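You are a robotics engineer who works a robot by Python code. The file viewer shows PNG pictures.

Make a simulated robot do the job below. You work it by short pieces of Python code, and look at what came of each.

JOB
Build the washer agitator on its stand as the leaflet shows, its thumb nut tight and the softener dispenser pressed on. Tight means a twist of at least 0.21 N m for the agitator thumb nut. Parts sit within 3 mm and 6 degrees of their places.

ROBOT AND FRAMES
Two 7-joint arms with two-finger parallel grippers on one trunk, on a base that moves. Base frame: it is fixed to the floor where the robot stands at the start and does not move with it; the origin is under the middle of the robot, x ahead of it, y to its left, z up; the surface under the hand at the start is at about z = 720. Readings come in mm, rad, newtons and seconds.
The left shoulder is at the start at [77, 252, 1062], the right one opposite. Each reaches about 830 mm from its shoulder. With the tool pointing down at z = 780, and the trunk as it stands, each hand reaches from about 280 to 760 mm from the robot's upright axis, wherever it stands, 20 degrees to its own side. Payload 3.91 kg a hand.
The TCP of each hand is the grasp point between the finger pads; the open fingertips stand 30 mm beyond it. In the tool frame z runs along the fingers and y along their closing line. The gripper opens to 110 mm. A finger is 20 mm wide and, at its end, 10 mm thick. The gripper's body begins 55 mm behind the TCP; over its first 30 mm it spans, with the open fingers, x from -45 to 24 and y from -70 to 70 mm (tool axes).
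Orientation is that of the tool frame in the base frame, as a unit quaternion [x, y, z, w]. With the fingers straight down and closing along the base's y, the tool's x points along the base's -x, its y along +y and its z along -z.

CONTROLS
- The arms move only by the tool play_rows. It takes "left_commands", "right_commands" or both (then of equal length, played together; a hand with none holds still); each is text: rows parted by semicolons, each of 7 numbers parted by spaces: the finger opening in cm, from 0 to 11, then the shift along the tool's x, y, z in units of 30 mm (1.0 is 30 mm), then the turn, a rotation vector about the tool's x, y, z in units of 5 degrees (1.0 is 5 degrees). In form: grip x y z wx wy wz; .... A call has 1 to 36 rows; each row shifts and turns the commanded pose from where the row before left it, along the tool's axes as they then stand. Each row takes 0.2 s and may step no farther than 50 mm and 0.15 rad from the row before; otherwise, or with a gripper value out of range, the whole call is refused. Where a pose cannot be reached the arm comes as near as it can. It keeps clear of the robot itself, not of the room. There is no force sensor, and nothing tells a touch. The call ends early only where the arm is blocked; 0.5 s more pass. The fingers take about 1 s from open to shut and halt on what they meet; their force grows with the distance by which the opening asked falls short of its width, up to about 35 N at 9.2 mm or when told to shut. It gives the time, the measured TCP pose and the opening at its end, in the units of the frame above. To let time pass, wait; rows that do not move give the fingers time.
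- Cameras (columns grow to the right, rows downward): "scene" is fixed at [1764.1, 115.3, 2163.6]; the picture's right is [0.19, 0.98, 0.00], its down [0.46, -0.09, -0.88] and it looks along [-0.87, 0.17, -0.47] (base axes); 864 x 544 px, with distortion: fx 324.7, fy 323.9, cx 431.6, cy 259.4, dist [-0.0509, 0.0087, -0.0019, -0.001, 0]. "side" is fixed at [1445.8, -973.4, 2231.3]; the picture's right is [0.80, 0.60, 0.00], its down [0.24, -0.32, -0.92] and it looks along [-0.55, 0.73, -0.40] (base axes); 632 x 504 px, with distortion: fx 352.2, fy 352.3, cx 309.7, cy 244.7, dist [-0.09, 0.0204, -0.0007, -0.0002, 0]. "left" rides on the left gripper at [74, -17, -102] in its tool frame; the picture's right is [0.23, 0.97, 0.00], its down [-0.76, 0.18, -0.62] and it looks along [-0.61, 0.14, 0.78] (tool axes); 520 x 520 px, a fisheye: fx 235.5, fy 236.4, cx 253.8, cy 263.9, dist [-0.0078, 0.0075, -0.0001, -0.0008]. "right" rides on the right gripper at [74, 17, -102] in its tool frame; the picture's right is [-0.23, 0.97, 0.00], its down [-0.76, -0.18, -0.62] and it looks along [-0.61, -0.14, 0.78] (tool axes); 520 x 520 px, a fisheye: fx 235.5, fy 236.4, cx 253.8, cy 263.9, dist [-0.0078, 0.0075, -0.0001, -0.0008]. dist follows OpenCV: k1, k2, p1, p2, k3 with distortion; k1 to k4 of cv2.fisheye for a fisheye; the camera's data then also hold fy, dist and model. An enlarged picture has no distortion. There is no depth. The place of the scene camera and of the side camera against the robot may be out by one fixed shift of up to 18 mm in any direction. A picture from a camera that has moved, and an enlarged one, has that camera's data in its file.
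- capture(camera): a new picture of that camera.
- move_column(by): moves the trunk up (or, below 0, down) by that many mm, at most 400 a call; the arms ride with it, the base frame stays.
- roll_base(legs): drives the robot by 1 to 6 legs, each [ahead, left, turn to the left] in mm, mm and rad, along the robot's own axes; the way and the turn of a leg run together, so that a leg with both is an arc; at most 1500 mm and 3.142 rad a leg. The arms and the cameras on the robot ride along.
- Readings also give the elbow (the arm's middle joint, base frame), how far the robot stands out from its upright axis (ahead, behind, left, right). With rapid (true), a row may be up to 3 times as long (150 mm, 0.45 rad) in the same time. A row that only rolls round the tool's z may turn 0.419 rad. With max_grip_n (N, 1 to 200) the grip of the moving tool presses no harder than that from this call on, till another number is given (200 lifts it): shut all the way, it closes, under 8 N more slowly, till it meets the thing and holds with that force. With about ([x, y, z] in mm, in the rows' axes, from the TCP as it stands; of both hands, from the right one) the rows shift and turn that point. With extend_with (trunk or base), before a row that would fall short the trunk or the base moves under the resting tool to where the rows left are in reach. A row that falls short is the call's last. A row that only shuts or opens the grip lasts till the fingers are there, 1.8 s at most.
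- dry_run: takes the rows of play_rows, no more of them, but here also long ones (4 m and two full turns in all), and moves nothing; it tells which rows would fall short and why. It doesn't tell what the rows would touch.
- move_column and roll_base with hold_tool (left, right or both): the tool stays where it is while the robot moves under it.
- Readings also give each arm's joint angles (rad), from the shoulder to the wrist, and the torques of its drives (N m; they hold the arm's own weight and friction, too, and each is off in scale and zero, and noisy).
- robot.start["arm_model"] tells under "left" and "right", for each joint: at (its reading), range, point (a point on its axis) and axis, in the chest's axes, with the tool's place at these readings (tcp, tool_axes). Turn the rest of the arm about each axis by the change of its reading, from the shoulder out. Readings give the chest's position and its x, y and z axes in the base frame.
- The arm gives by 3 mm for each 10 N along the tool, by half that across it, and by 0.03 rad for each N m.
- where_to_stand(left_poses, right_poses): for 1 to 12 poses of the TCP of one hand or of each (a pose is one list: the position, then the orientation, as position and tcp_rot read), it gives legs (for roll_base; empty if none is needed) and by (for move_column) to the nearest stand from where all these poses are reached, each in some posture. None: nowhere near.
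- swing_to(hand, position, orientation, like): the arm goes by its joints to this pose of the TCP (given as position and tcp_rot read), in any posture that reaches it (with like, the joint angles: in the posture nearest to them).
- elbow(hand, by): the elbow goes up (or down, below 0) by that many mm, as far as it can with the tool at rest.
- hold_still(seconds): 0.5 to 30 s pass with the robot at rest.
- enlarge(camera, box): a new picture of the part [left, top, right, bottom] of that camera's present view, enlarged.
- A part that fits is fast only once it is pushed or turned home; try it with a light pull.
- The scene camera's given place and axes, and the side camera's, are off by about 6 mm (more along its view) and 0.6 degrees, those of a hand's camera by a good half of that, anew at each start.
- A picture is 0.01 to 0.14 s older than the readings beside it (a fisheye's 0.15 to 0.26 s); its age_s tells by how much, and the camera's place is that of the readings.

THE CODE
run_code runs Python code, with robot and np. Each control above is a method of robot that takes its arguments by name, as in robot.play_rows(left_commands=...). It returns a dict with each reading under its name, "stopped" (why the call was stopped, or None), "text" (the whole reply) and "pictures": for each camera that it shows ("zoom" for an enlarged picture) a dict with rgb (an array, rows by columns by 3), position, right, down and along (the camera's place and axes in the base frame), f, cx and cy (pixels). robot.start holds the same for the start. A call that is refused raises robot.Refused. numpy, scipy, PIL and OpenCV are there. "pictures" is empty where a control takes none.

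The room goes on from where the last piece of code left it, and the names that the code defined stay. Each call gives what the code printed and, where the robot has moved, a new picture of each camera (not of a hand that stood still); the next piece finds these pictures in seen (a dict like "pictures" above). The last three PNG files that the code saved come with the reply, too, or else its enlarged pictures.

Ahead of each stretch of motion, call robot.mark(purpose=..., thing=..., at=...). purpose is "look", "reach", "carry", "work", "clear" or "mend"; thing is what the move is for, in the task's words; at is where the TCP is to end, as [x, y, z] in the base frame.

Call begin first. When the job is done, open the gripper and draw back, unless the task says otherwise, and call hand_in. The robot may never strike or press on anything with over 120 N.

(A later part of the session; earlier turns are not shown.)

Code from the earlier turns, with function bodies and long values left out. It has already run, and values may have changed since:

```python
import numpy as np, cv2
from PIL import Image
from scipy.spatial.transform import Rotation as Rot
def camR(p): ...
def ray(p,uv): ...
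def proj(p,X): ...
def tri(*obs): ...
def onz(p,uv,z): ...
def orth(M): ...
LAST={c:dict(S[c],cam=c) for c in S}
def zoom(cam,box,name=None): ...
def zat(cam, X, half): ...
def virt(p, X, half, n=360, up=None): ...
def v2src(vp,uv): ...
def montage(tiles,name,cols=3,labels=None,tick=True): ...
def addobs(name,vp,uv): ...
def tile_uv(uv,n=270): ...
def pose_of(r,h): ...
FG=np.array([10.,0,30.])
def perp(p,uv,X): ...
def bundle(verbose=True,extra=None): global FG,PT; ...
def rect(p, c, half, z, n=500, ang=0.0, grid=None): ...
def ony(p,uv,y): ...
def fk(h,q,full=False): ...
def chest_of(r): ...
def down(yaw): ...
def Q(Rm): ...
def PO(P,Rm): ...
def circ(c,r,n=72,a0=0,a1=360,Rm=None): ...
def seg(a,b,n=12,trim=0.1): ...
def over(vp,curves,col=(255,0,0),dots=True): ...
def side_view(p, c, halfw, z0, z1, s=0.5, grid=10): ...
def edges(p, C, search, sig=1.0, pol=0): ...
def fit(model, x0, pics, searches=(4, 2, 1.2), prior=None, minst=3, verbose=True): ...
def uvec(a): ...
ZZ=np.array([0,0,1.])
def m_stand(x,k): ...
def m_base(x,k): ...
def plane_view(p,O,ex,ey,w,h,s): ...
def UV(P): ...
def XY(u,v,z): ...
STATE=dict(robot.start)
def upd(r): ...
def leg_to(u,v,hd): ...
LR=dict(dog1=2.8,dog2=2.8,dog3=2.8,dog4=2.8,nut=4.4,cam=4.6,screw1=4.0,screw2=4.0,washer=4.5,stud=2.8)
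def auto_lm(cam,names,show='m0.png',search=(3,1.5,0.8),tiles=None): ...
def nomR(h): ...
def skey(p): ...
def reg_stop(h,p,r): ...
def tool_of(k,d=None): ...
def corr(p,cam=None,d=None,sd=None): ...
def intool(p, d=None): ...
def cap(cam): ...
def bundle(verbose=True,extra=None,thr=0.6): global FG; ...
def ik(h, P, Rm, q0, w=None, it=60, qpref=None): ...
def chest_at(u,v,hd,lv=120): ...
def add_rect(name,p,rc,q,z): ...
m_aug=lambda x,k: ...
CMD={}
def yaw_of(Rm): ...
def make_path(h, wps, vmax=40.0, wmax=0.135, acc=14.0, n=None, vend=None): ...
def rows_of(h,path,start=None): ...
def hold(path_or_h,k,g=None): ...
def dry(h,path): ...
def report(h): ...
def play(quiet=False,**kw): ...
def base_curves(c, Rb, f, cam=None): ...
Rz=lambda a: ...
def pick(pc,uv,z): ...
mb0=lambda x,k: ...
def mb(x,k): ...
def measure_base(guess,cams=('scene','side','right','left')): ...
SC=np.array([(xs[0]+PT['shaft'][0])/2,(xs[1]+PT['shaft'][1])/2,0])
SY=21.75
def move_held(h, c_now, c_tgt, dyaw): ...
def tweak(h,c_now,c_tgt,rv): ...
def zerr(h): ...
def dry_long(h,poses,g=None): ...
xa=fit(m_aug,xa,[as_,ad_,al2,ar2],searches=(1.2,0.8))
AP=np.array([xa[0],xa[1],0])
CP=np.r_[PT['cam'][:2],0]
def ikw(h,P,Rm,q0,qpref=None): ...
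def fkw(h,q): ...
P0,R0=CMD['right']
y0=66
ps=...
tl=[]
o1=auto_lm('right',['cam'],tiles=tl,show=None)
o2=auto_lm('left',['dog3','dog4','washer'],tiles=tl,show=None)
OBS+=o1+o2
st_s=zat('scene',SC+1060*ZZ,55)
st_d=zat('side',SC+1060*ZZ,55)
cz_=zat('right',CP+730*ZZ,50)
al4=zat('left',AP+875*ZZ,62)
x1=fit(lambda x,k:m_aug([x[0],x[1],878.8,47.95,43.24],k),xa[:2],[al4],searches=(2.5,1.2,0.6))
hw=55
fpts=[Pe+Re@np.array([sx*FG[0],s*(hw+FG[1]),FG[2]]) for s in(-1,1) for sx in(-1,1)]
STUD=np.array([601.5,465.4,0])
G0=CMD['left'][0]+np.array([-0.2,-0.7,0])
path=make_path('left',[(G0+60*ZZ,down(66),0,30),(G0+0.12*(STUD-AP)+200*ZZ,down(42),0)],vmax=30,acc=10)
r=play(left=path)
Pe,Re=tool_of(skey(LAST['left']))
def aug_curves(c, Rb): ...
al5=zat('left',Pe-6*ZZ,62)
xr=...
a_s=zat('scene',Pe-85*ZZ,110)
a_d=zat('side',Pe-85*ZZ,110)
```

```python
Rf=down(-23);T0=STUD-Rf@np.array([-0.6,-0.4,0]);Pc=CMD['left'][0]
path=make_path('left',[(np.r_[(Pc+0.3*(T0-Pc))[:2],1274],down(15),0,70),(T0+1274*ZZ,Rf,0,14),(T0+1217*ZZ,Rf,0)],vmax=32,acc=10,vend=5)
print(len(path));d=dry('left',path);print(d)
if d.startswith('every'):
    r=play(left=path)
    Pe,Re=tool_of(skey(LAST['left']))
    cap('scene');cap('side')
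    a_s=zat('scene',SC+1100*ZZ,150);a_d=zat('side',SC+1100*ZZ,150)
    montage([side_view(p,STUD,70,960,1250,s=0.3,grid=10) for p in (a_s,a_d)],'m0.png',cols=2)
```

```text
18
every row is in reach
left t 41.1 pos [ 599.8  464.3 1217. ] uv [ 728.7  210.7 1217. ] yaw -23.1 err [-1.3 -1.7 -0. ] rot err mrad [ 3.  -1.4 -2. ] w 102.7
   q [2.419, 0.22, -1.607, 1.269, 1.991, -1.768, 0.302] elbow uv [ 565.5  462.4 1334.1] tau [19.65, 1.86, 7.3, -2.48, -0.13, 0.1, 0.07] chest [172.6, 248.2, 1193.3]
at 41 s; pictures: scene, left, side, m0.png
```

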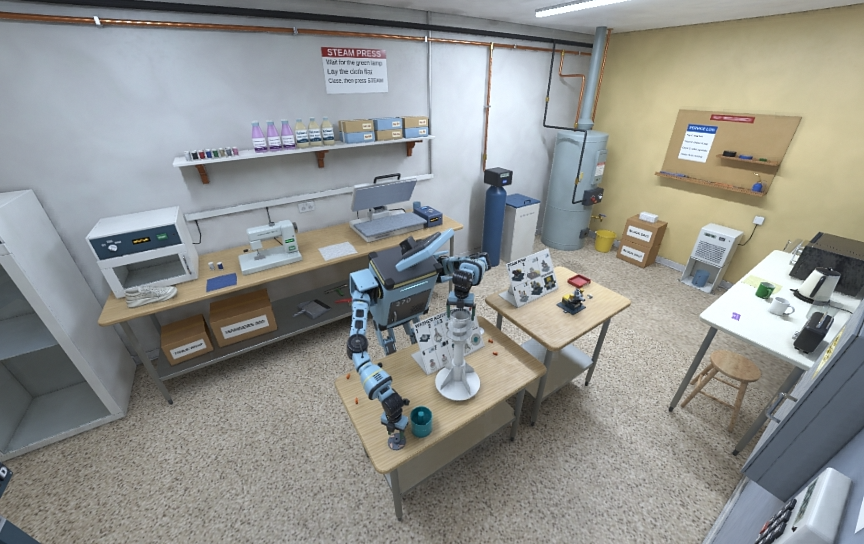

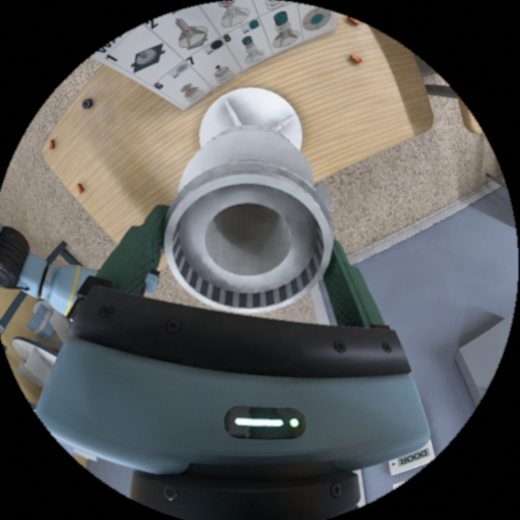

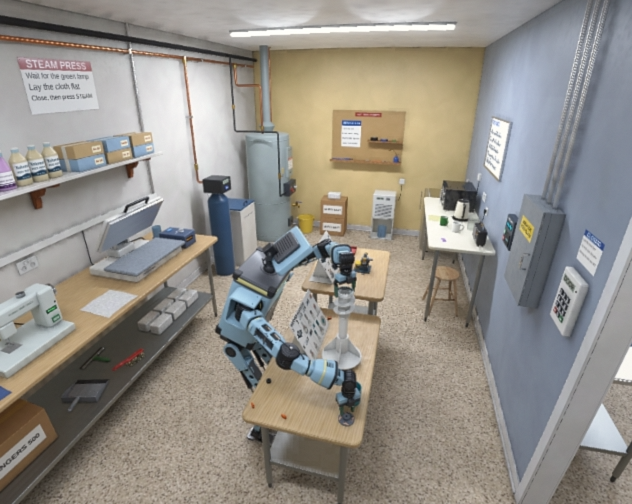

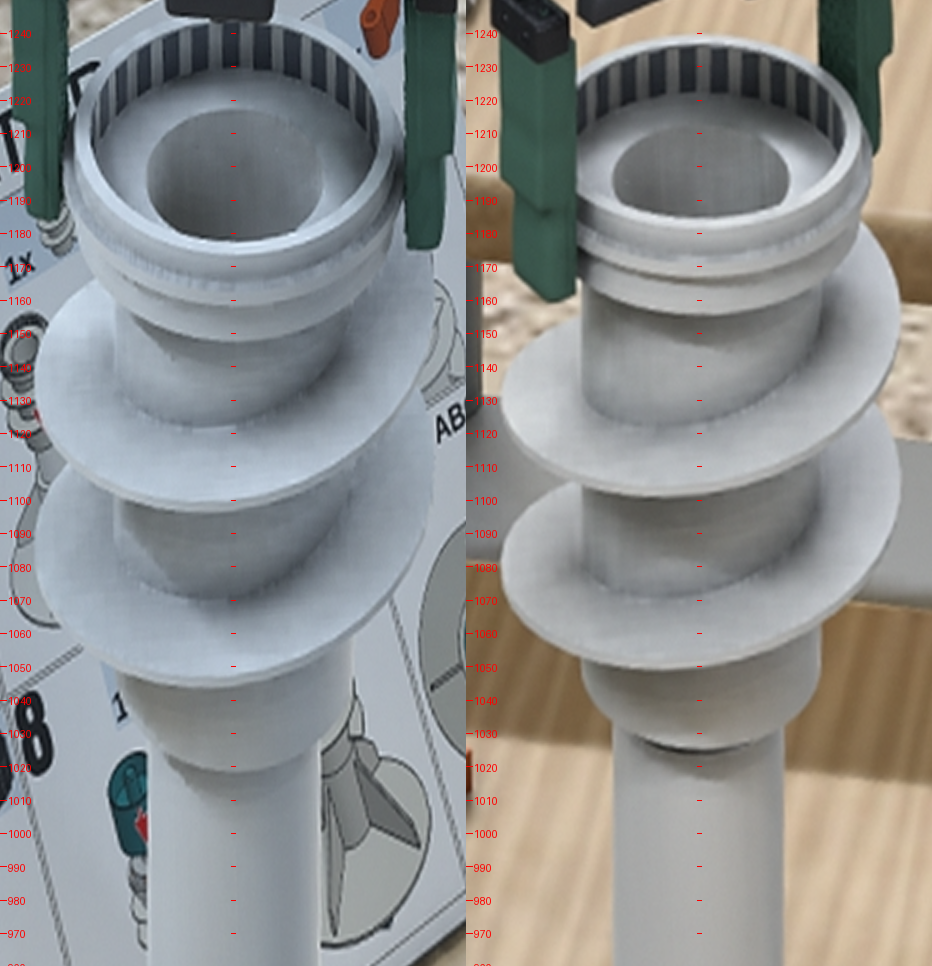

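```python
T0=np.r_[CMD['left'][0][:2]+np.array([-0.8,-0.2]),0]
r=play(left=make_path('left',[(T0+1214*ZZ,None,0,2),(T0+1200*ZZ,None,0)],vmax=5,acc=3))
if zerr('left')<2:
    r=play(left=make_path('left',[(T0+1075*ZZ,None,0)],vmax=14,acc=4))
    if zerr('left')<2:
        r=play(left=make_path('left',[(T0+1058.5*ZZ,None,0)],vmax=5,acc=3,vend=1.5))
cap('scene');cap('side')
a_s=zat('scene',SC+980*ZZ,150);a_d=zat('side',SC+980*ZZ,150)
montage([side_view(p,STUD,70,830,1120,s=0.3,grid=10) for p in (a_s,a_d)],'m0.png',cols=2)
```

```text
left t 42.6 pos [ 599.4  465.5 1199.1] uv [ 728.7  211.9 1199.1] yaw -23.1 err [-0.9 -0.3 -0.9] rot err mrad [ 3.3 -1.5 -2.2] w 102.7
   q [2.393, 0.234, -1.613, 1.314, 1.974, -1.74, 0.321] elbow uv [ 566.8  465.3 1327.1] tau [19.97, 1.89, 7.71, -2.49, -0.09, 0.02, 0.02] chest [172.6, 248.3, 1193.2]
left t 45.5 pos [ 600.1  466.5 1074.2] uv [ 729.8  212.6 1074.2] yaw -23.1 err [-0.2  0.7 -0.8] rot err mrad [ 3.8 -0.8 -2. ] w 102.7
   q [2.211, 0.286, -1.724, 1.492, 1.834, -1.52, 0.396] elbow uv [ 583.5  482.7 1274.6] tau [21.05, 1.23, 8.58, -1.85, -0.02, -0.04, 0.01] chest [171.1, 246.5, 1195.0]
left t 46.9 pos [ 600.   464.8 1064.1] uv [ 729.   211.  1064.1] yaw -23.1 err [-0.3 -1.   5.6] rot err mrad [ 2.6 -1.5 -2.4] w 102.7
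   q [2.192, 0.284, -1.73, 1.496, 1.817, -1.508, 0.401] elbow uv [ 586.8  483.2 1265.9] tau [14.02, -0.82, 4.57, -0.77, -0.13, 0.27, 0.03] chest [169.8, 246.4, 1196.3]
at 47 s; pictures: scene, left, side, m0.png
```

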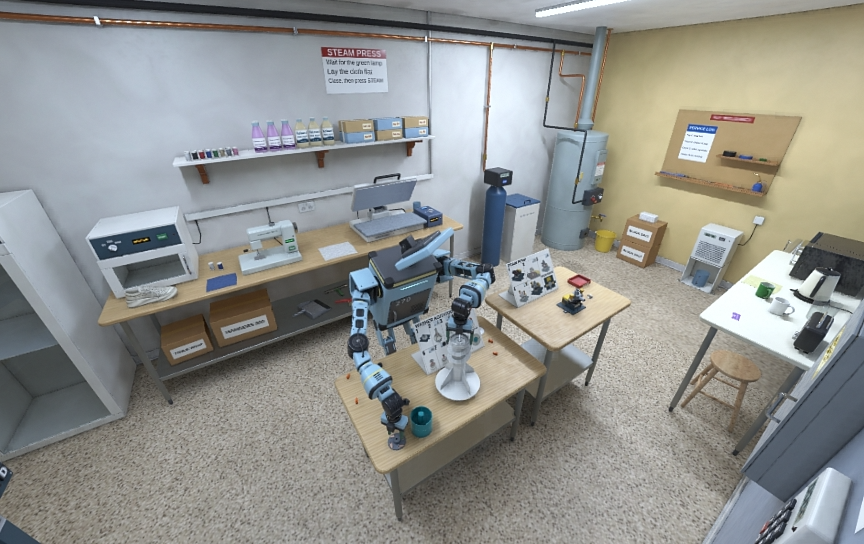

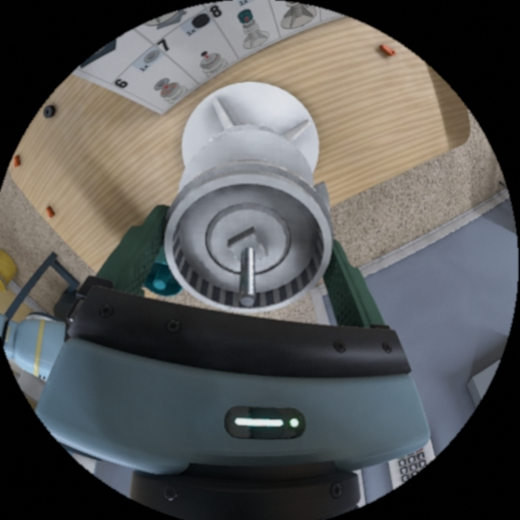

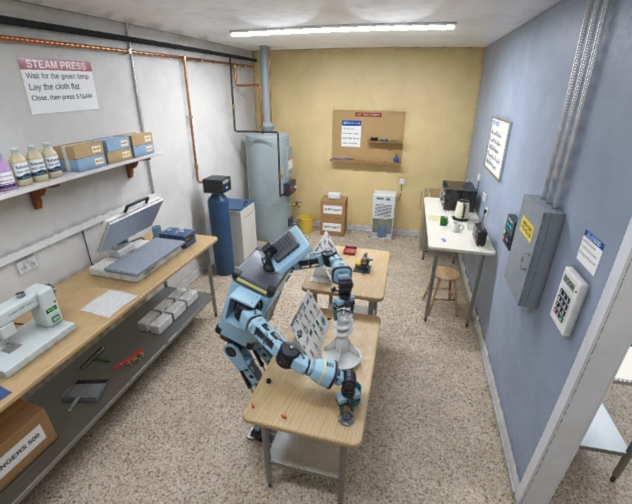

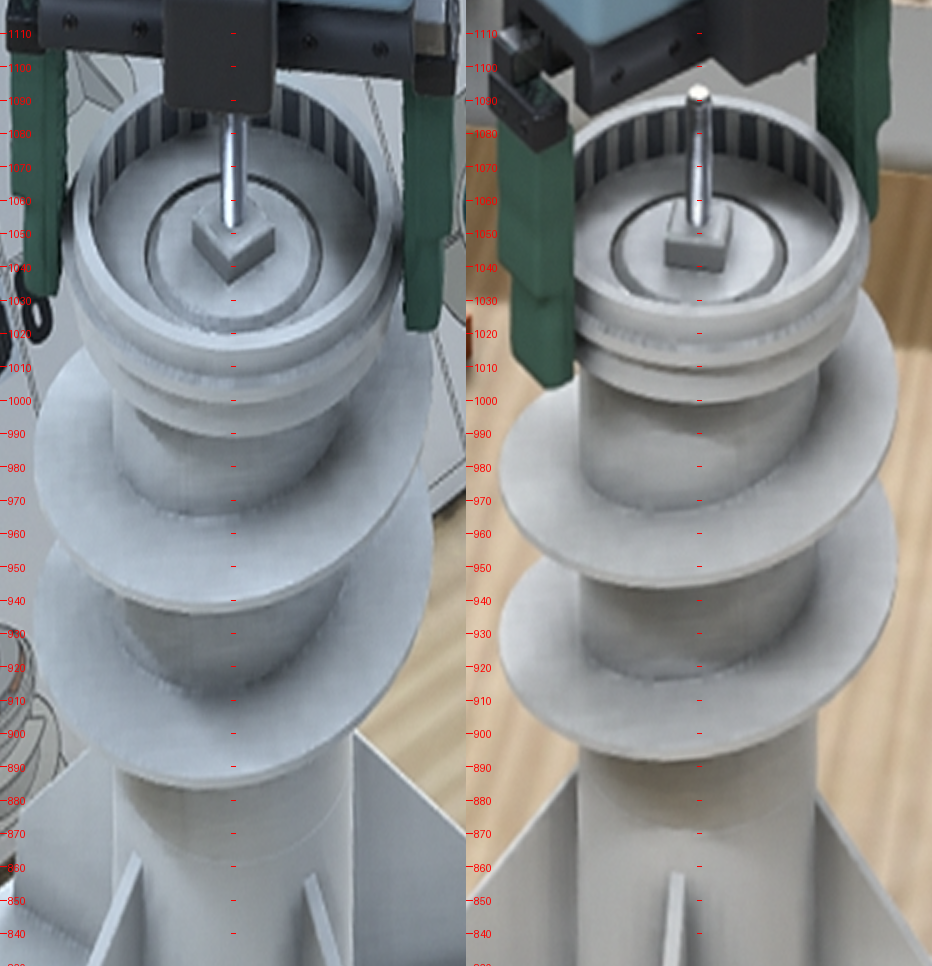

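```python
pz=zat('left',STUD+1060*ZZ,60)
montage([rect(pz,STUD,50,1046,n=520,ang=np.radians(SY))['rgb'],rect(pz,STUD,15,1054.5,n=520,ang=np.radians(SY))['rgb']],'m0.png',cols=2)
bundle(verbose=False);print({n:np.round(PT[n],1).tolist() for n in PT})
def dog_dir(n): d=PT[n+'tip']-PT[n];return float(np.degrees(np.arctan2(d[1],d[0])))
S0=19.5
def dog_tcp(n,z): return np.r_[(PT[n]+S0*uvec(dog_dir(n)))[:2],z]
print({n:dog_dir(n) for n in('dog1','dog2','dog3','dog4')})
robot.mark(purpose='clear',thing='auger',at=[601,465,1140])
P0,R0=CMD['left']
r=play(left=[(P0+4*ZZ,R0,110)],quiet=True)
robot.mark(purpose='reach',thing='dog',at=dog_tcp('dog4',758).tolist())
path=make_path('left',[(np.r_[P0[:2],1150],R0,110,25),(XY(690,420,1130),down(-60),70,110),(dog_tcp('dog4',900),down(dog_dir('dog4')),26,90),(dog_tcp('dog4',778),None,26)],vend=8)
d=dry('left',path);print(len(path),d)
if d.startswith('every'): r=play(left=path)
```

```text
{'cam': [858.3, 109.7, 741.6], 'dog1': [433.5, -122.2, 735.3], 'dog1tip': [411.6, -111.5, 735.2], 'dog2': [609.1, -71.7, 735.3], 'dog2tip': [584.5, -71.8, 735.3], 'dog3': [304.9, 753.2, 735.3], 'dog3tip': [322.4, 770.9, 735.3], 'dog4': [425.4, 756.9, 735.2], 'dog4tip': [412.1, 735.1, 735.3], 'leafTL': [359.8, 262.7, 984.4], 'nut': [374.1, 60.4, 733.7], 'screw1': [631.1, 389.2, 725.4], 'screw2': [570.2, 541.3, 725.4], 'stud': [592.4, 131.0, 1062.0], 'washer': [192.4, 716.3, 734.0], 'shaft': [600.2, 465.4, 788.4], 'stud2': [600.6, 465.2, 1091.3]}
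{'dog1': 153.88676235840884, 'dog2': -179.67358184943825, 'dog3': 45.40149681361789, 'dog4': -121.19394734615122}
22 every row is in reach
left t 52.6 pos [414.8 739.9 776.3] uv [658.2 535.  776.3] yaw -121.2 err [-0.4 -0.3 -1.7] rot err mrad [-2.8 -1.   0.1] w 26.5
   q [1.709, 1.054, -1.936, 1.73, 1.337, -1.03, -1.731] elbow uv [ 449.   692.3 1131.9] tau [13.52, 2.78, 6.44, 1.26, -0.18, 0.08, 0.08] chest [172.0, 246.7, 1192.3]
at 53 s; pictures: scene, left, side, m0.png
```

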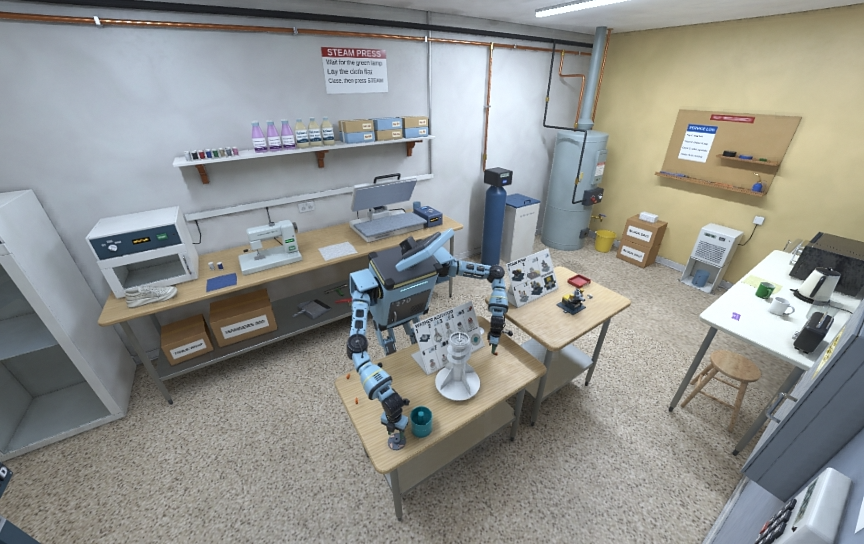

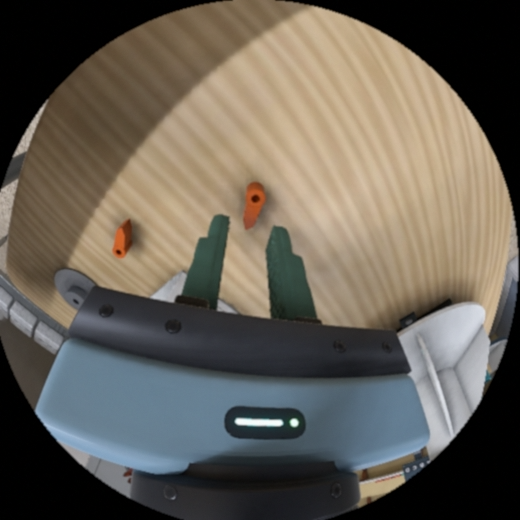

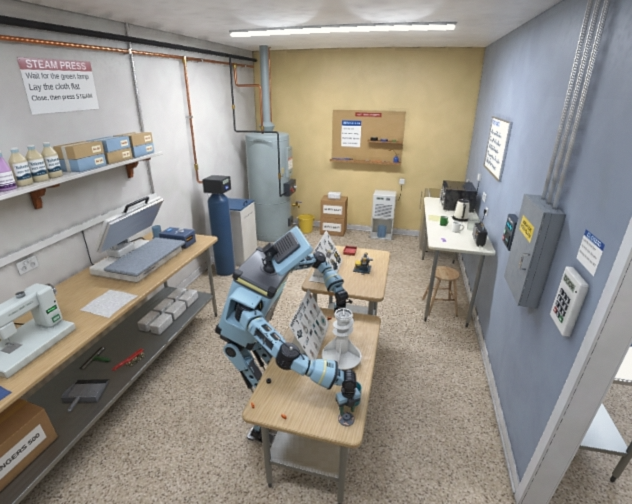

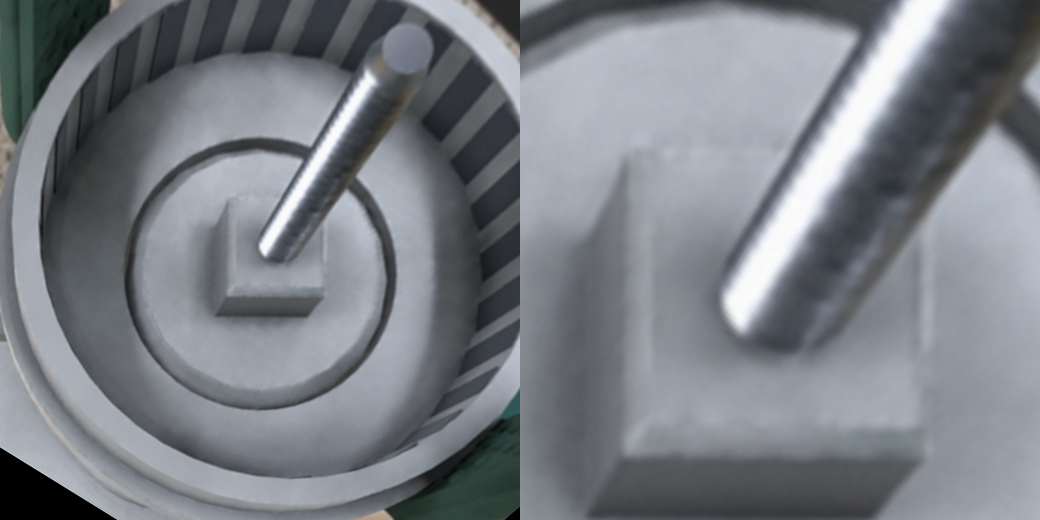

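```python
cap('right');cz2=zat('right',CP+730*ZZ,48)
def cam_curves(c,Rb,d,hub=True,pins=(0,1,2,3),paint=(0,1,2,3)):
    # c: centre of the plate's top face; d: r_plate, hub h, r_hub, r_hole, pin radius, pin h
    cs=[circ(c,d[0],120,Rm=Rb)]
    if hub: cs+=[circ(c+Rb@(d[1]*ZZ),d[2],60,Rm=Rb),circ(c+Rb@(d[1]*ZZ),d[3],30,Rm=Rb)]
    for i in pins: cs.append(circ(c+Rb@(d[4]*uvec(90*i)+d[5]*ZZ),1.4,14,Rm=Rb))
    for i in paint:
        pn=d[4]*uvec(90*i);a=uvec(90*i+80.2);b=uvec(90*i+170.2)
        for s in(-1,1):
            cs.append(seg(c+Rb@(pn+4*a+s*4.72*b),c+Rb@(pn+18.6*a+s*4.0*b),10));cs.append(seg(c+Rb@(pn+18.6*a+s*4.0*b),c+Rb@(pn+23.8*a),5,0.2))
    return cs
rc=rect(cz_,CP,45,725.3,n=900);pcz=corr(cz_)
for q,b in(((408,116),(374,173)),((779,351),(724,391)),((546,719),(506,738)),((646,176),(628,202)),((714,629),(693,641))):
    Pq=np.r_[rc['toxy'](q),725.3];Pb=rc['toxy'](b);o=pcz['position'];t=np.dot(Pb-o[:2],Pq[:2]-o[:2])/np.dot(Pq[:2]-o[:2],Pq[:2]-o[:2]);print('height',round((1-t)*(o[2]-725.3),2))
mc=lambda x,k:cam_curves(np.array(x[:3]),Rz(x[3]),x[4:10])
xc=fit(mc,[858,110.8,725.3,13.2,41.4,16.3,17,4.55,29,11],[cz_,cz2],searches=(1.2,0.6,0.4),prior=lambda x:[(x[2]+x[5]-741.6)*10])
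CD=xc[4:10]
Image.fromarray(over(virt(cz2,CP+730*ZZ,46,n=900),mc(xc,0))).save('m0.png')
Pe,Re=tool_of(skey(LAST['right']));print(Pe,CMD['right'][0],Re.T@(xc[:3]-Pe))
```

```text
height 11.77
height 11.17
height 11.4
height 5.07
height 4.83
fit [858.2, 109.95, 724.6, 13.56, 41.56, 17.0, 16.99, 4.55, 28.87, 10.52] [(258, 0.14), (276, 0.1)]
[858.9 109.5 800.2] [858.5 109.4 800. ] [ 0.8 -0.1 75.6]
at 53 s; pictures: m0.png
```

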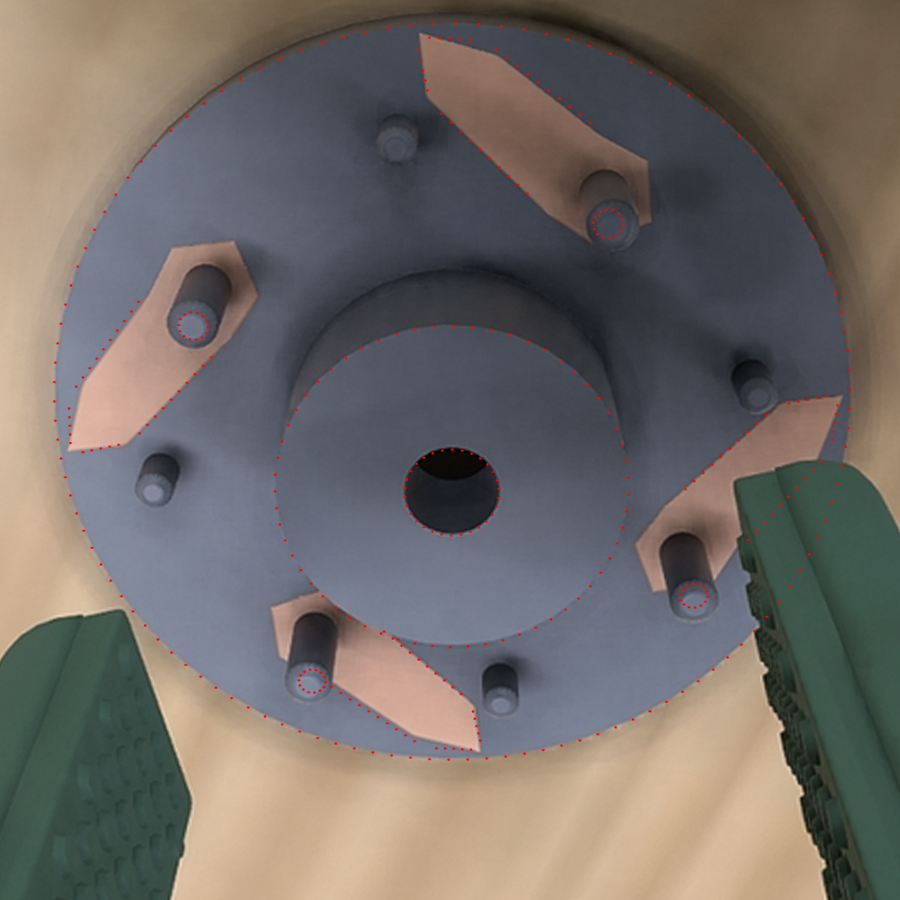

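```python
cap('scene');cap('side')
st_s=zat('scene',STUD+1065*ZZ,62);st_d=zat('side',STUD+1065*ZZ,62)
def stud_model(x,k):
    pc=corr((st_s,st_d)[k]);d=np.r_[x[:2],0]-np.r_[pc['position'][:2],0];d/=np.linalg.norm(d);a=np.array([d[1],-d[0],0])
    return [circ(x[:3],2.8,20,-60,240,Rm=np.array([a,d,ZZ]).T)]+[seg(np.r_[x[:2],1068]+s*4*a,np.r_[x[:2],1088]+s*4*a,16) for s in(-1,1)]
xst=fit(stud_model,[601.4,465.4,1091.5],[st_s,st_d],searches=(1.2,0.8))
xar=fit(lambda x,k:aug_curves(np.array(x[:3]),np.eye(3)),[601,465,1059],[st_s,st_d],searches=(2,1.2,0.8))
montage([over(virt(p,STUD+1065*ZZ,55,n=520),stud_model(xst,k)+aug_curves(xar,np.eye(3))) for k,p in enumerate((st_s,st_d))],'m0.png',cols=2)
robot.mark(purpose='reach',thing='cam',at=[858.3,109.8,762])
G0=np.array([858.1,109.8,762.0])
path=make_path('right',[(G0,down(-31.6),43)],vmax=15,acc=8,vend=4);path+=hold(path,1,0)
r=play(right=path)
robot.mark(purpose='carry',thing='cam',at=[601.3,465.4,1088])
path=make_path('right',[(G0+190*ZZ,down(-31.6),0,120),(XY(790,20,1155),down(-26),0,110),(STUD+1152*ZZ,down(-23.25),0,10),(STUD+1139*ZZ,None,0)],vend=5,acc=12)
d=dry('right',path);print(len(path),d)
if d.startswith('every') and 31<STATE['right_gripper_width']<36: r=play(right=path)
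```

```text
fit [601.28, 465.55, 1092.31] [(28, 0.17), (37, 0.09)]
fit [600.99, 465.66, 1058.98] [(140, 0.13), (138, 0.21)]
right t 54.4 pos [857.8 109.  762.3] uv [ 837.6 -214.7  762.3] yaw -31.6 err [-0.3 -0.8  0.3] rot err mrad [ 1.   3.2 -0.5] w 32.7
   q [1.566, 0.511, -1.595, 0.632, -1.597, 1.178, -2.084] elbow uv [ 549.1 -223.7 1071.2] tau [19.18, 3.63, 4.02, -0.81, 0.07, -0.14, -0.02] chest [171.6, 246.8, 1192.3]
23 every row is in reach
right t 59.5 pos [ 600.9  465.7 1137.9] uv [ 730.2  211.5 1137.9] yaw -23.1 err [-0.6  0.3 -1.1] rot err mrad [-0.3 -5.1  2.1] w 32.7
   q [2.183, 0.007, -1.459, 1.18, -1.398, 1.763, -1.157] elbow uv [ 593.6  -57.  1265.5] tau [19.15, 3.25, 7.4, -1.48, -0.06, -0.24, 0.06] chest [172.2, 248.2, 1189.5]
at 59 s; pictures: scene, right, side, m0.png
```

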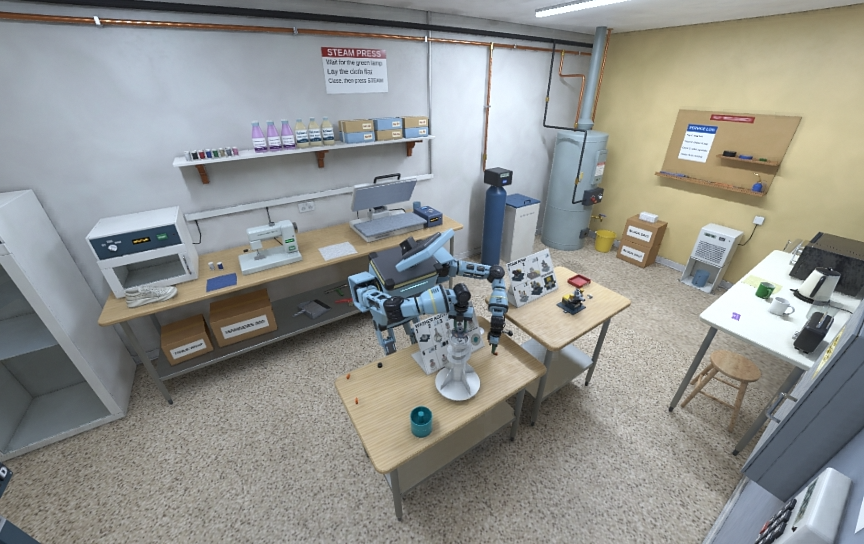

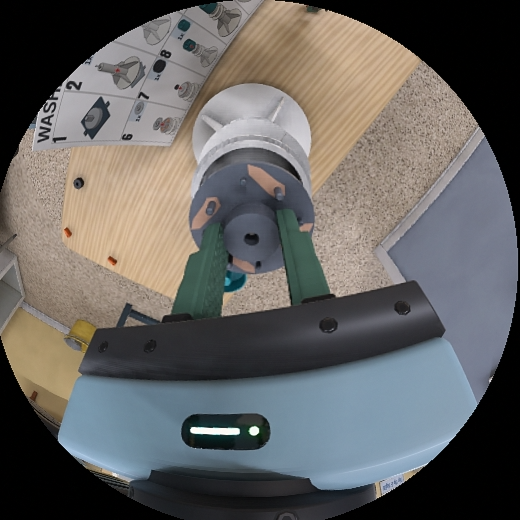

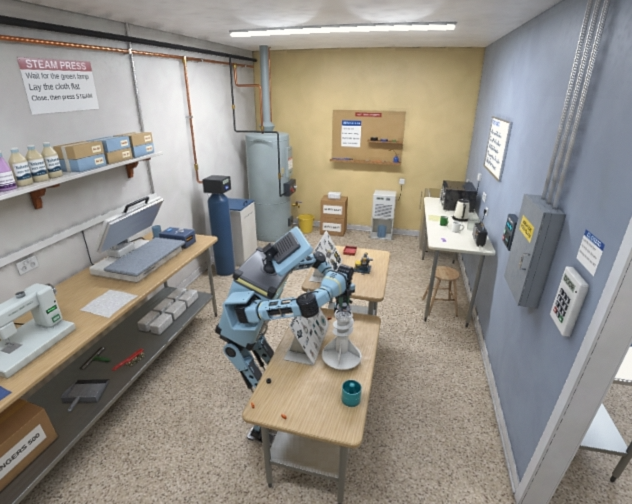

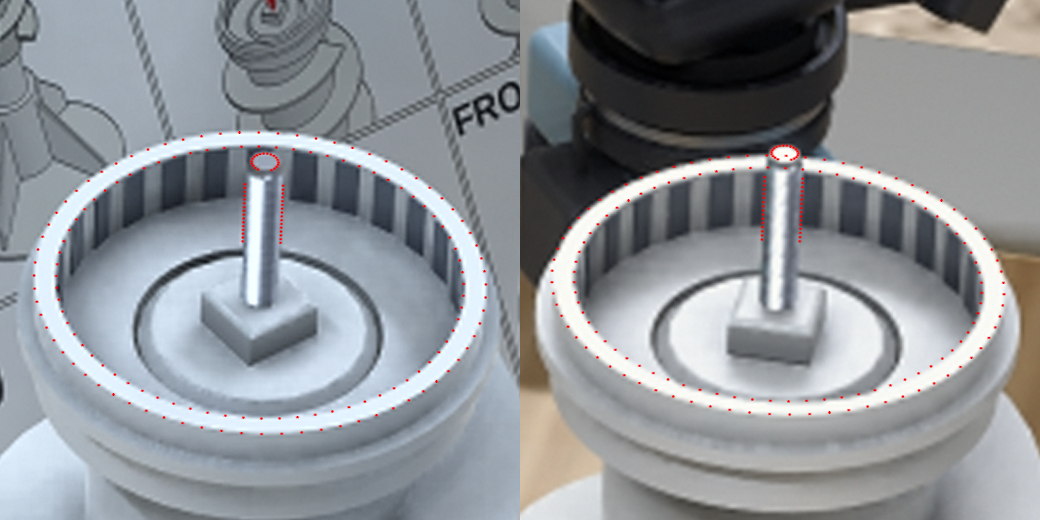

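```python
STUD=np.array([601.25,465.55,0])
Pe,Re=tool_of(skey(LAST['right']))
def rotxy(a,b): return Rot.from_rotvec([a/100,b/100,0]).as_matrix()
ch=zat('right',Pe-40*ZZ,58)
mch=lambda x,k:cam_curves(np.array(x[:3]),rotxy(x[4],x[5])@Rz(x[3]),CD)
xc=fit(mch,[Pe[0],Pe[1],Pe[2]-37.6,21.75,0,0],[ch],searches=(1.5,0.8,0.4))
print('cam in tool',np.round(Re.T@(xc[:3]-Pe),2).tolist(),'yaw rel',xc[3]-yaw_of(Re))
cap('scene');cap('side')
c_s=zat('scene',STUD+1090*ZZ,65);c_d=zat('side',STUD+1090*ZZ,65)
mcf=lambda x,k:[circ(x[:3],CD[0],90),circ(np.array(x[:3])+CD[1]*ZZ,CD[2],40),circ(np.array(x[:3])+CD[1]*ZZ,CD[3],20)]
xf=fit(mcf,xc[:3],[c_s,c_d],searches=(1.5,1,0.8));print('fixed cams: cam - stud',xf-STUD)
montage([over(virt(ch,Pe-40*ZZ,56,n=520),mch(xc,0)+aug_curves(xar,np.eye(3)))]+[over(virt(p,STUD+1090*ZZ,58,n=520),mcf(xf,0)+aug_curves(xar,np.eye(3))) for p in(c_s,c_d)],'m0.png',cols=2)
```

```text
fit [601.63, 465.12, 1100.38, 21.96, -0.23, -0.69] [(247, 0.05)]
cam in tool [-0.71, -0.3, 37.53] yaw rel 45.08959385838058
fit [600.67, 466.27, 1100.77] [(109, 0.13), (98, 0.19)]
fixed cams: cam - stud [  -0.6    0.7 1100.8]
at 59 s; pictures: m0.png
```

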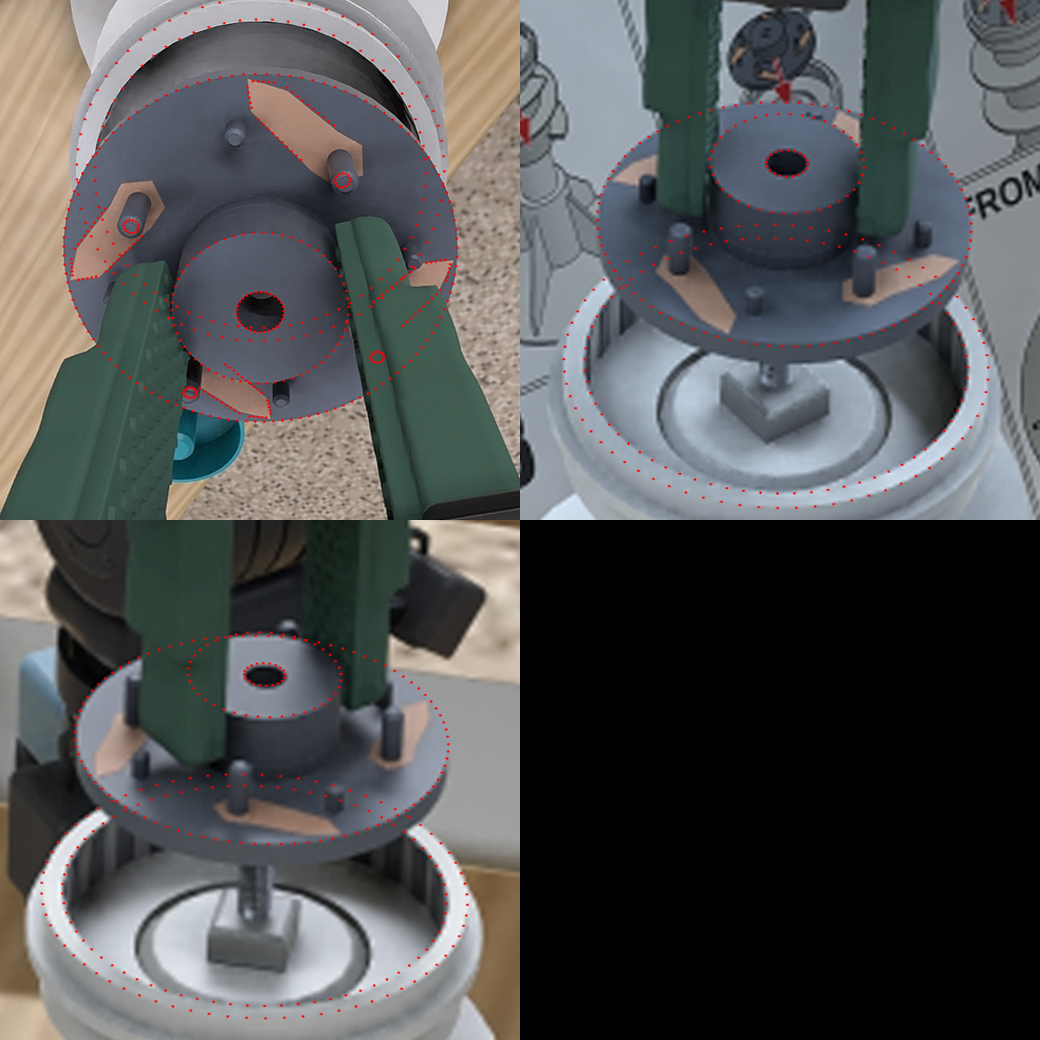

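```python
Pt,Rt=tweak('right',xf,np.r_[STUD[:2],xf[2]],[0.001,0.003,-0.002])
r=play(right=make_path('right',[(Pt-3*ZZ,Rt,0,2),(Pt-19*ZZ,Rt,0)],vmax=5,acc=3))
if zerr('right')<1.5:
    r=play(right=make_path('right',[(Pt-46*ZZ,Rt,0)],vmax=6,acc=3,vend=1.5))
    if zerr('right')<1.2:
        r=play(right=make_path('right',[(Pt-52*ZZ,Rt,0)],vmax=3,acc=2))
Pe,Re=tool_of(skey(LAST['right']))
ch=zat('right',Pe-40*ZZ,58)
xc=fit(mch,[Pe[0],Pe[1],Pe[2]-37.6,21.75,0,0],[ch],searches=(1.5,0.8,0.4))
print('cam in tool',np.round(Re.T@(xc[:3]-Pe),2).tolist(),'yaw rel',xc[3]-yaw_of(Re))
cap('scene');cap('side')
c_s=zat('scene',STUD+1065*ZZ,65);c_d=zat('side',STUD+1065*ZZ,65)
xf=fit(lambda x,k:mcf(x,k)[1:],xc[:3],[c_s,c_d],searches=(1.5,1,0.8));print('fixed cams: cam - stud',xf-STUD)
montage([over(virt(ch,Pe-40*ZZ,56,n=520),mch(xc,0)+aug_curves(xar,np.eye(3)))]+[over(virt(p,STUD+1065*ZZ,58,n=520),mcf(xf,0)+aug_curves(xar,np.eye(3))) for p in(c_s,c_d)],'m0.png',cols=2)
```

```text
right t 60.8 pos [ 600.8  465.5 1120.1] uv [ 730.   211.4 1120.1] yaw -23.4 err [-1.4  0.8  0.1] rot err mrad [ 0.1 -1.2 -0.1] w 32.7
   q [2.155, 0.021, -1.471, 1.208, -1.412, 1.738, -1.143] elbow uv [ 596.1  -62.3 1252. ] tau [18.68, 3.36, 6.67, -1.59, -0.13, -0.17, 0.02] chest [172.2, 248.2, 1189.5]
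right t 62.5 pos [ 600.8  465.3 1092.5] uv [ 730.   211.2 1092.5] yaw -23.4 err [-1.4  0.7 -0.5] rot err mrad [-0.2 -1.2 -0.8] w 32.7
   q [2.112, 0.031, -1.496, 1.239, -1.442, 1.696, -1.131] elbow uv [ 598.2  -64.6 1238.5] tau [20.09, 3.7, 7.09, -2.09, -0.23, 0.1, -0.08] chest [172.2, 248.2, 1189.4]
right t 63.4 pos [ 602.4  464.1 1088.4] uv [ 731.   209.5 1088.4] yaw -23.4 err [ 0.2 -0.6  1.4] rot err mrad [ 1.9  0.9 -0.4] w 32.7
   q [2.103, 0.035, -1.499, 1.244, -1.445, 1.689, -1.131] elbow uv [ 602.9  -64.7 1234.9] tau [17.7, 2.85, 5.87, -2.38, -0.28, 0.16, -0.02] chest [171.9, 248.1, 1189.6]
fit [602.52, 463.88, 1051.15, 22.13, 0.49, 0.52] [(207, 0.08)]
cam in tool [-0.36, -0.19, 37.2] yaw rel 45.514387125165044
fit [601.81, 465.03, 1050.68] [(47, 0.13), (38, 0.22)]
fixed cams: cam - stud [   0.6   -0.5 1050.7]
at 63 s; pictures: scene, right, side, m0.png
```

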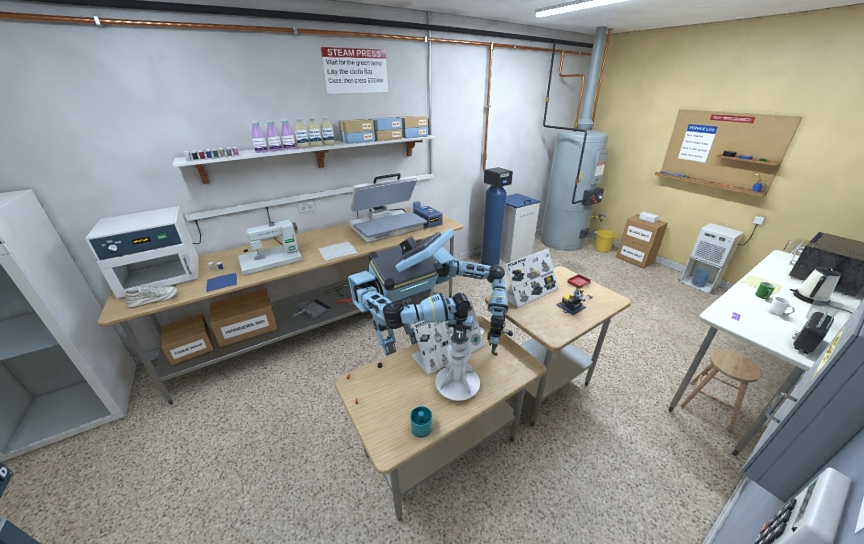

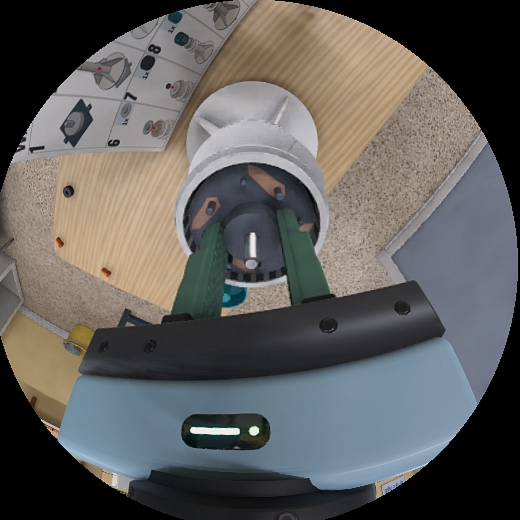

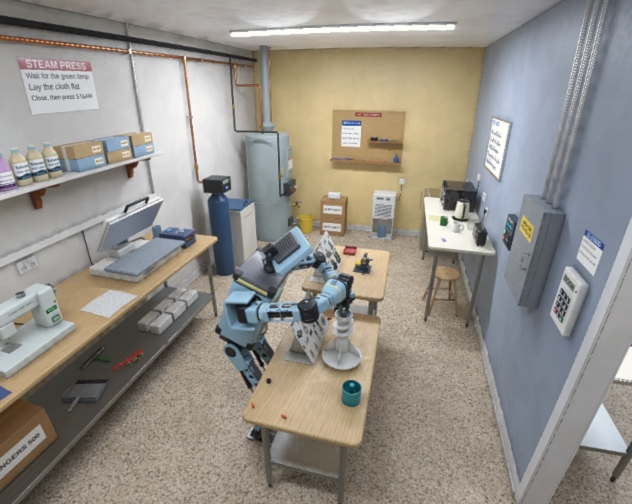

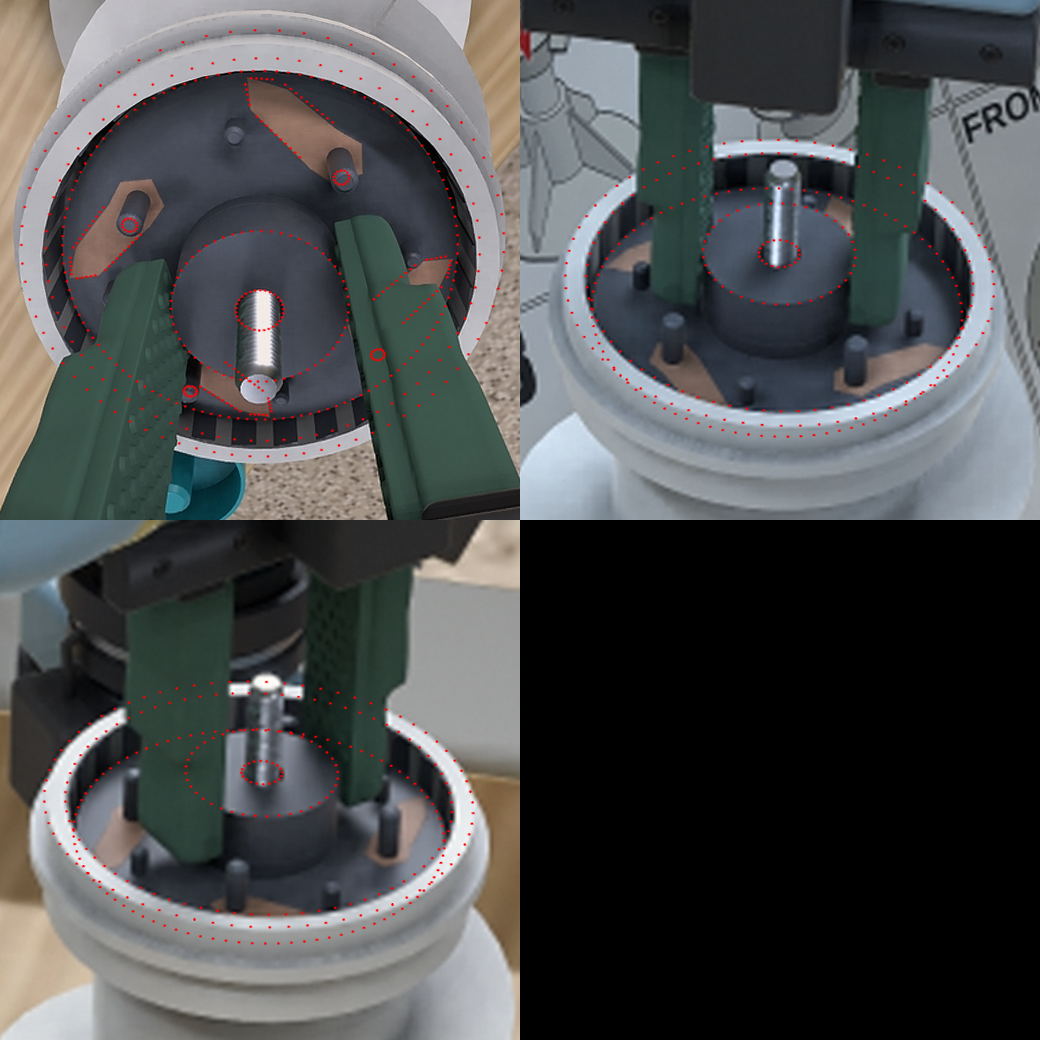

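```python
xar2=fit(lambda x,k:aug_curves(np.array(x[:3]),rotxy(x[3],x[4])),np.r_[xar+[0,0,1],0,0],[c_s,c_d],searches=(2,1.2,0.8))
xar3=fit(lambda x,k:aug_curves(np.array(x[:3]),np.eye(3)),xar2[:3],[ch],searches=(2,1.2,0.8))
a_s2=zat('scene',SC+980*ZZ,150);a_d2=zat('side',SC+980*ZZ,150)
montage([side_view(p,STUD,70,830,1120,s=0.3,grid=10) for p in (a_s2,a_d2)],'m0.png',cols=2)
montage([over(virt(p,STUD+1065*ZZ,58,n=520),aug_curves(xar2[:3],rotxy(*xar2[3:]))) for p in(c_s,c_d)],'m1.png',cols=2)
```

```text
fit [601.61, 465.19, 1059.12, 0.45, 0.64] [(121, 0.13), (113, 0.19)]
fit [602.19, 463.98, 1059.45] [(102, 0.07)]
at 63 s; pictures: m0.png, m1.png
```

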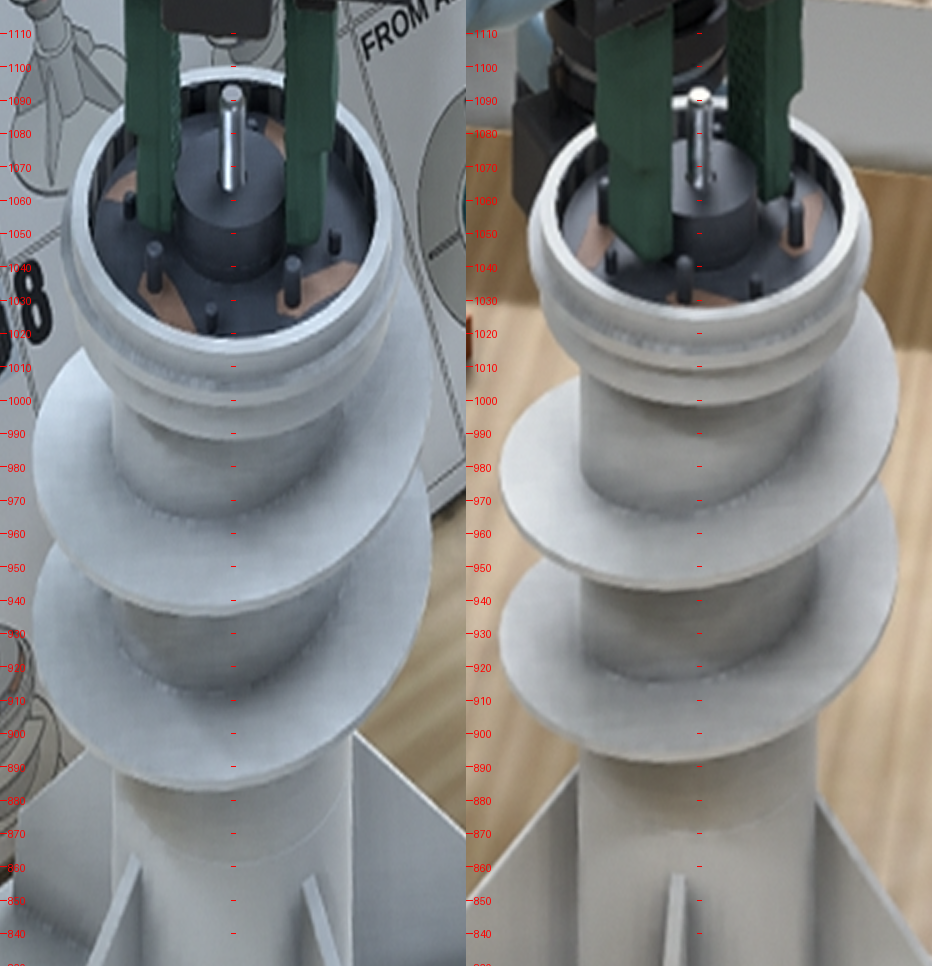

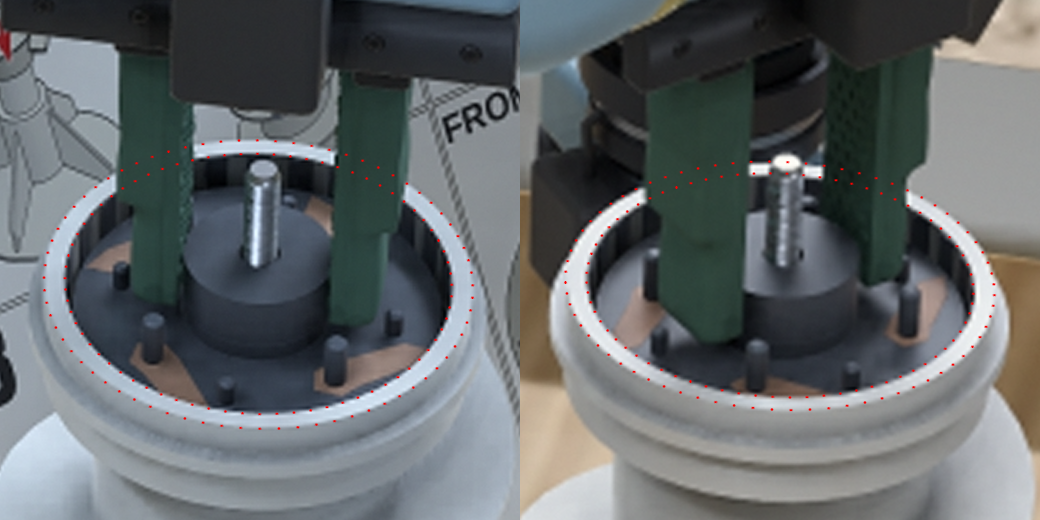

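```python
robot.mark(purpose='clear',thing='cam',at=[601,465,1145])
P0,R0=CMD['right']
r=play(right=[(P0+1.5*ZZ,R0,43)],quiet=True)
robot.mark(purpose='reach',thing='dog',at=dog_tcp('dog2',759).tolist())
path=make_path('right',[(np.r_[P0[:2],1155],R0,43,22),(XY(640,0,1130),down(-90),36,120),(dog_tcp('dog2',900),down(-175),26,90),(dog_tcp('dog2',778),down(dog_dir('dog2')),26)],vend=8,wmax=0.145,vmax=44)
d=dry('right',path);print(len(path),d)
if d.startswith('every'): r=play(right=path)
cap('left')
dzl=zat('left',PT['dog4']+9*uvec(dog_dir('dog4'))-5*ZZ,24);dzr=zat('right',PT['dog2']+9*uvec(dog_dir('dog2'))-5*ZZ,24)
montage([rect(p,PT[n]+9*uvec(dog_dir(n)),20,735.3,n=520,ang=np.radians(dog_dir(n)))['rgb'] for p,n in((dzl,'dog4'),(dzr,'dog2'))],'m0.png',cols=2)
```

```text
27 every row is in reach
right t 69.9 pos [587.9 -72.6 777.9] uv [ 519.8 -284.1  777.9] yaw -179.7 err [-1.7 -0.8 -0.1] rot err mrad [ 0.2  4.2 -0.6] w 26.0
   q [1.538, 1.496, -1.895, 2.035, -1.977, 0.951, 1.049] elbow uv [ 314.6 -418.7 1159.2] tau [7.46, 6.57, 5.52, 0.61, -0.06, -0.23, -0.03] chest [170.2, 247.5, 1192.5]
at 70 s; pictures: scene, right, side, m0.png
```

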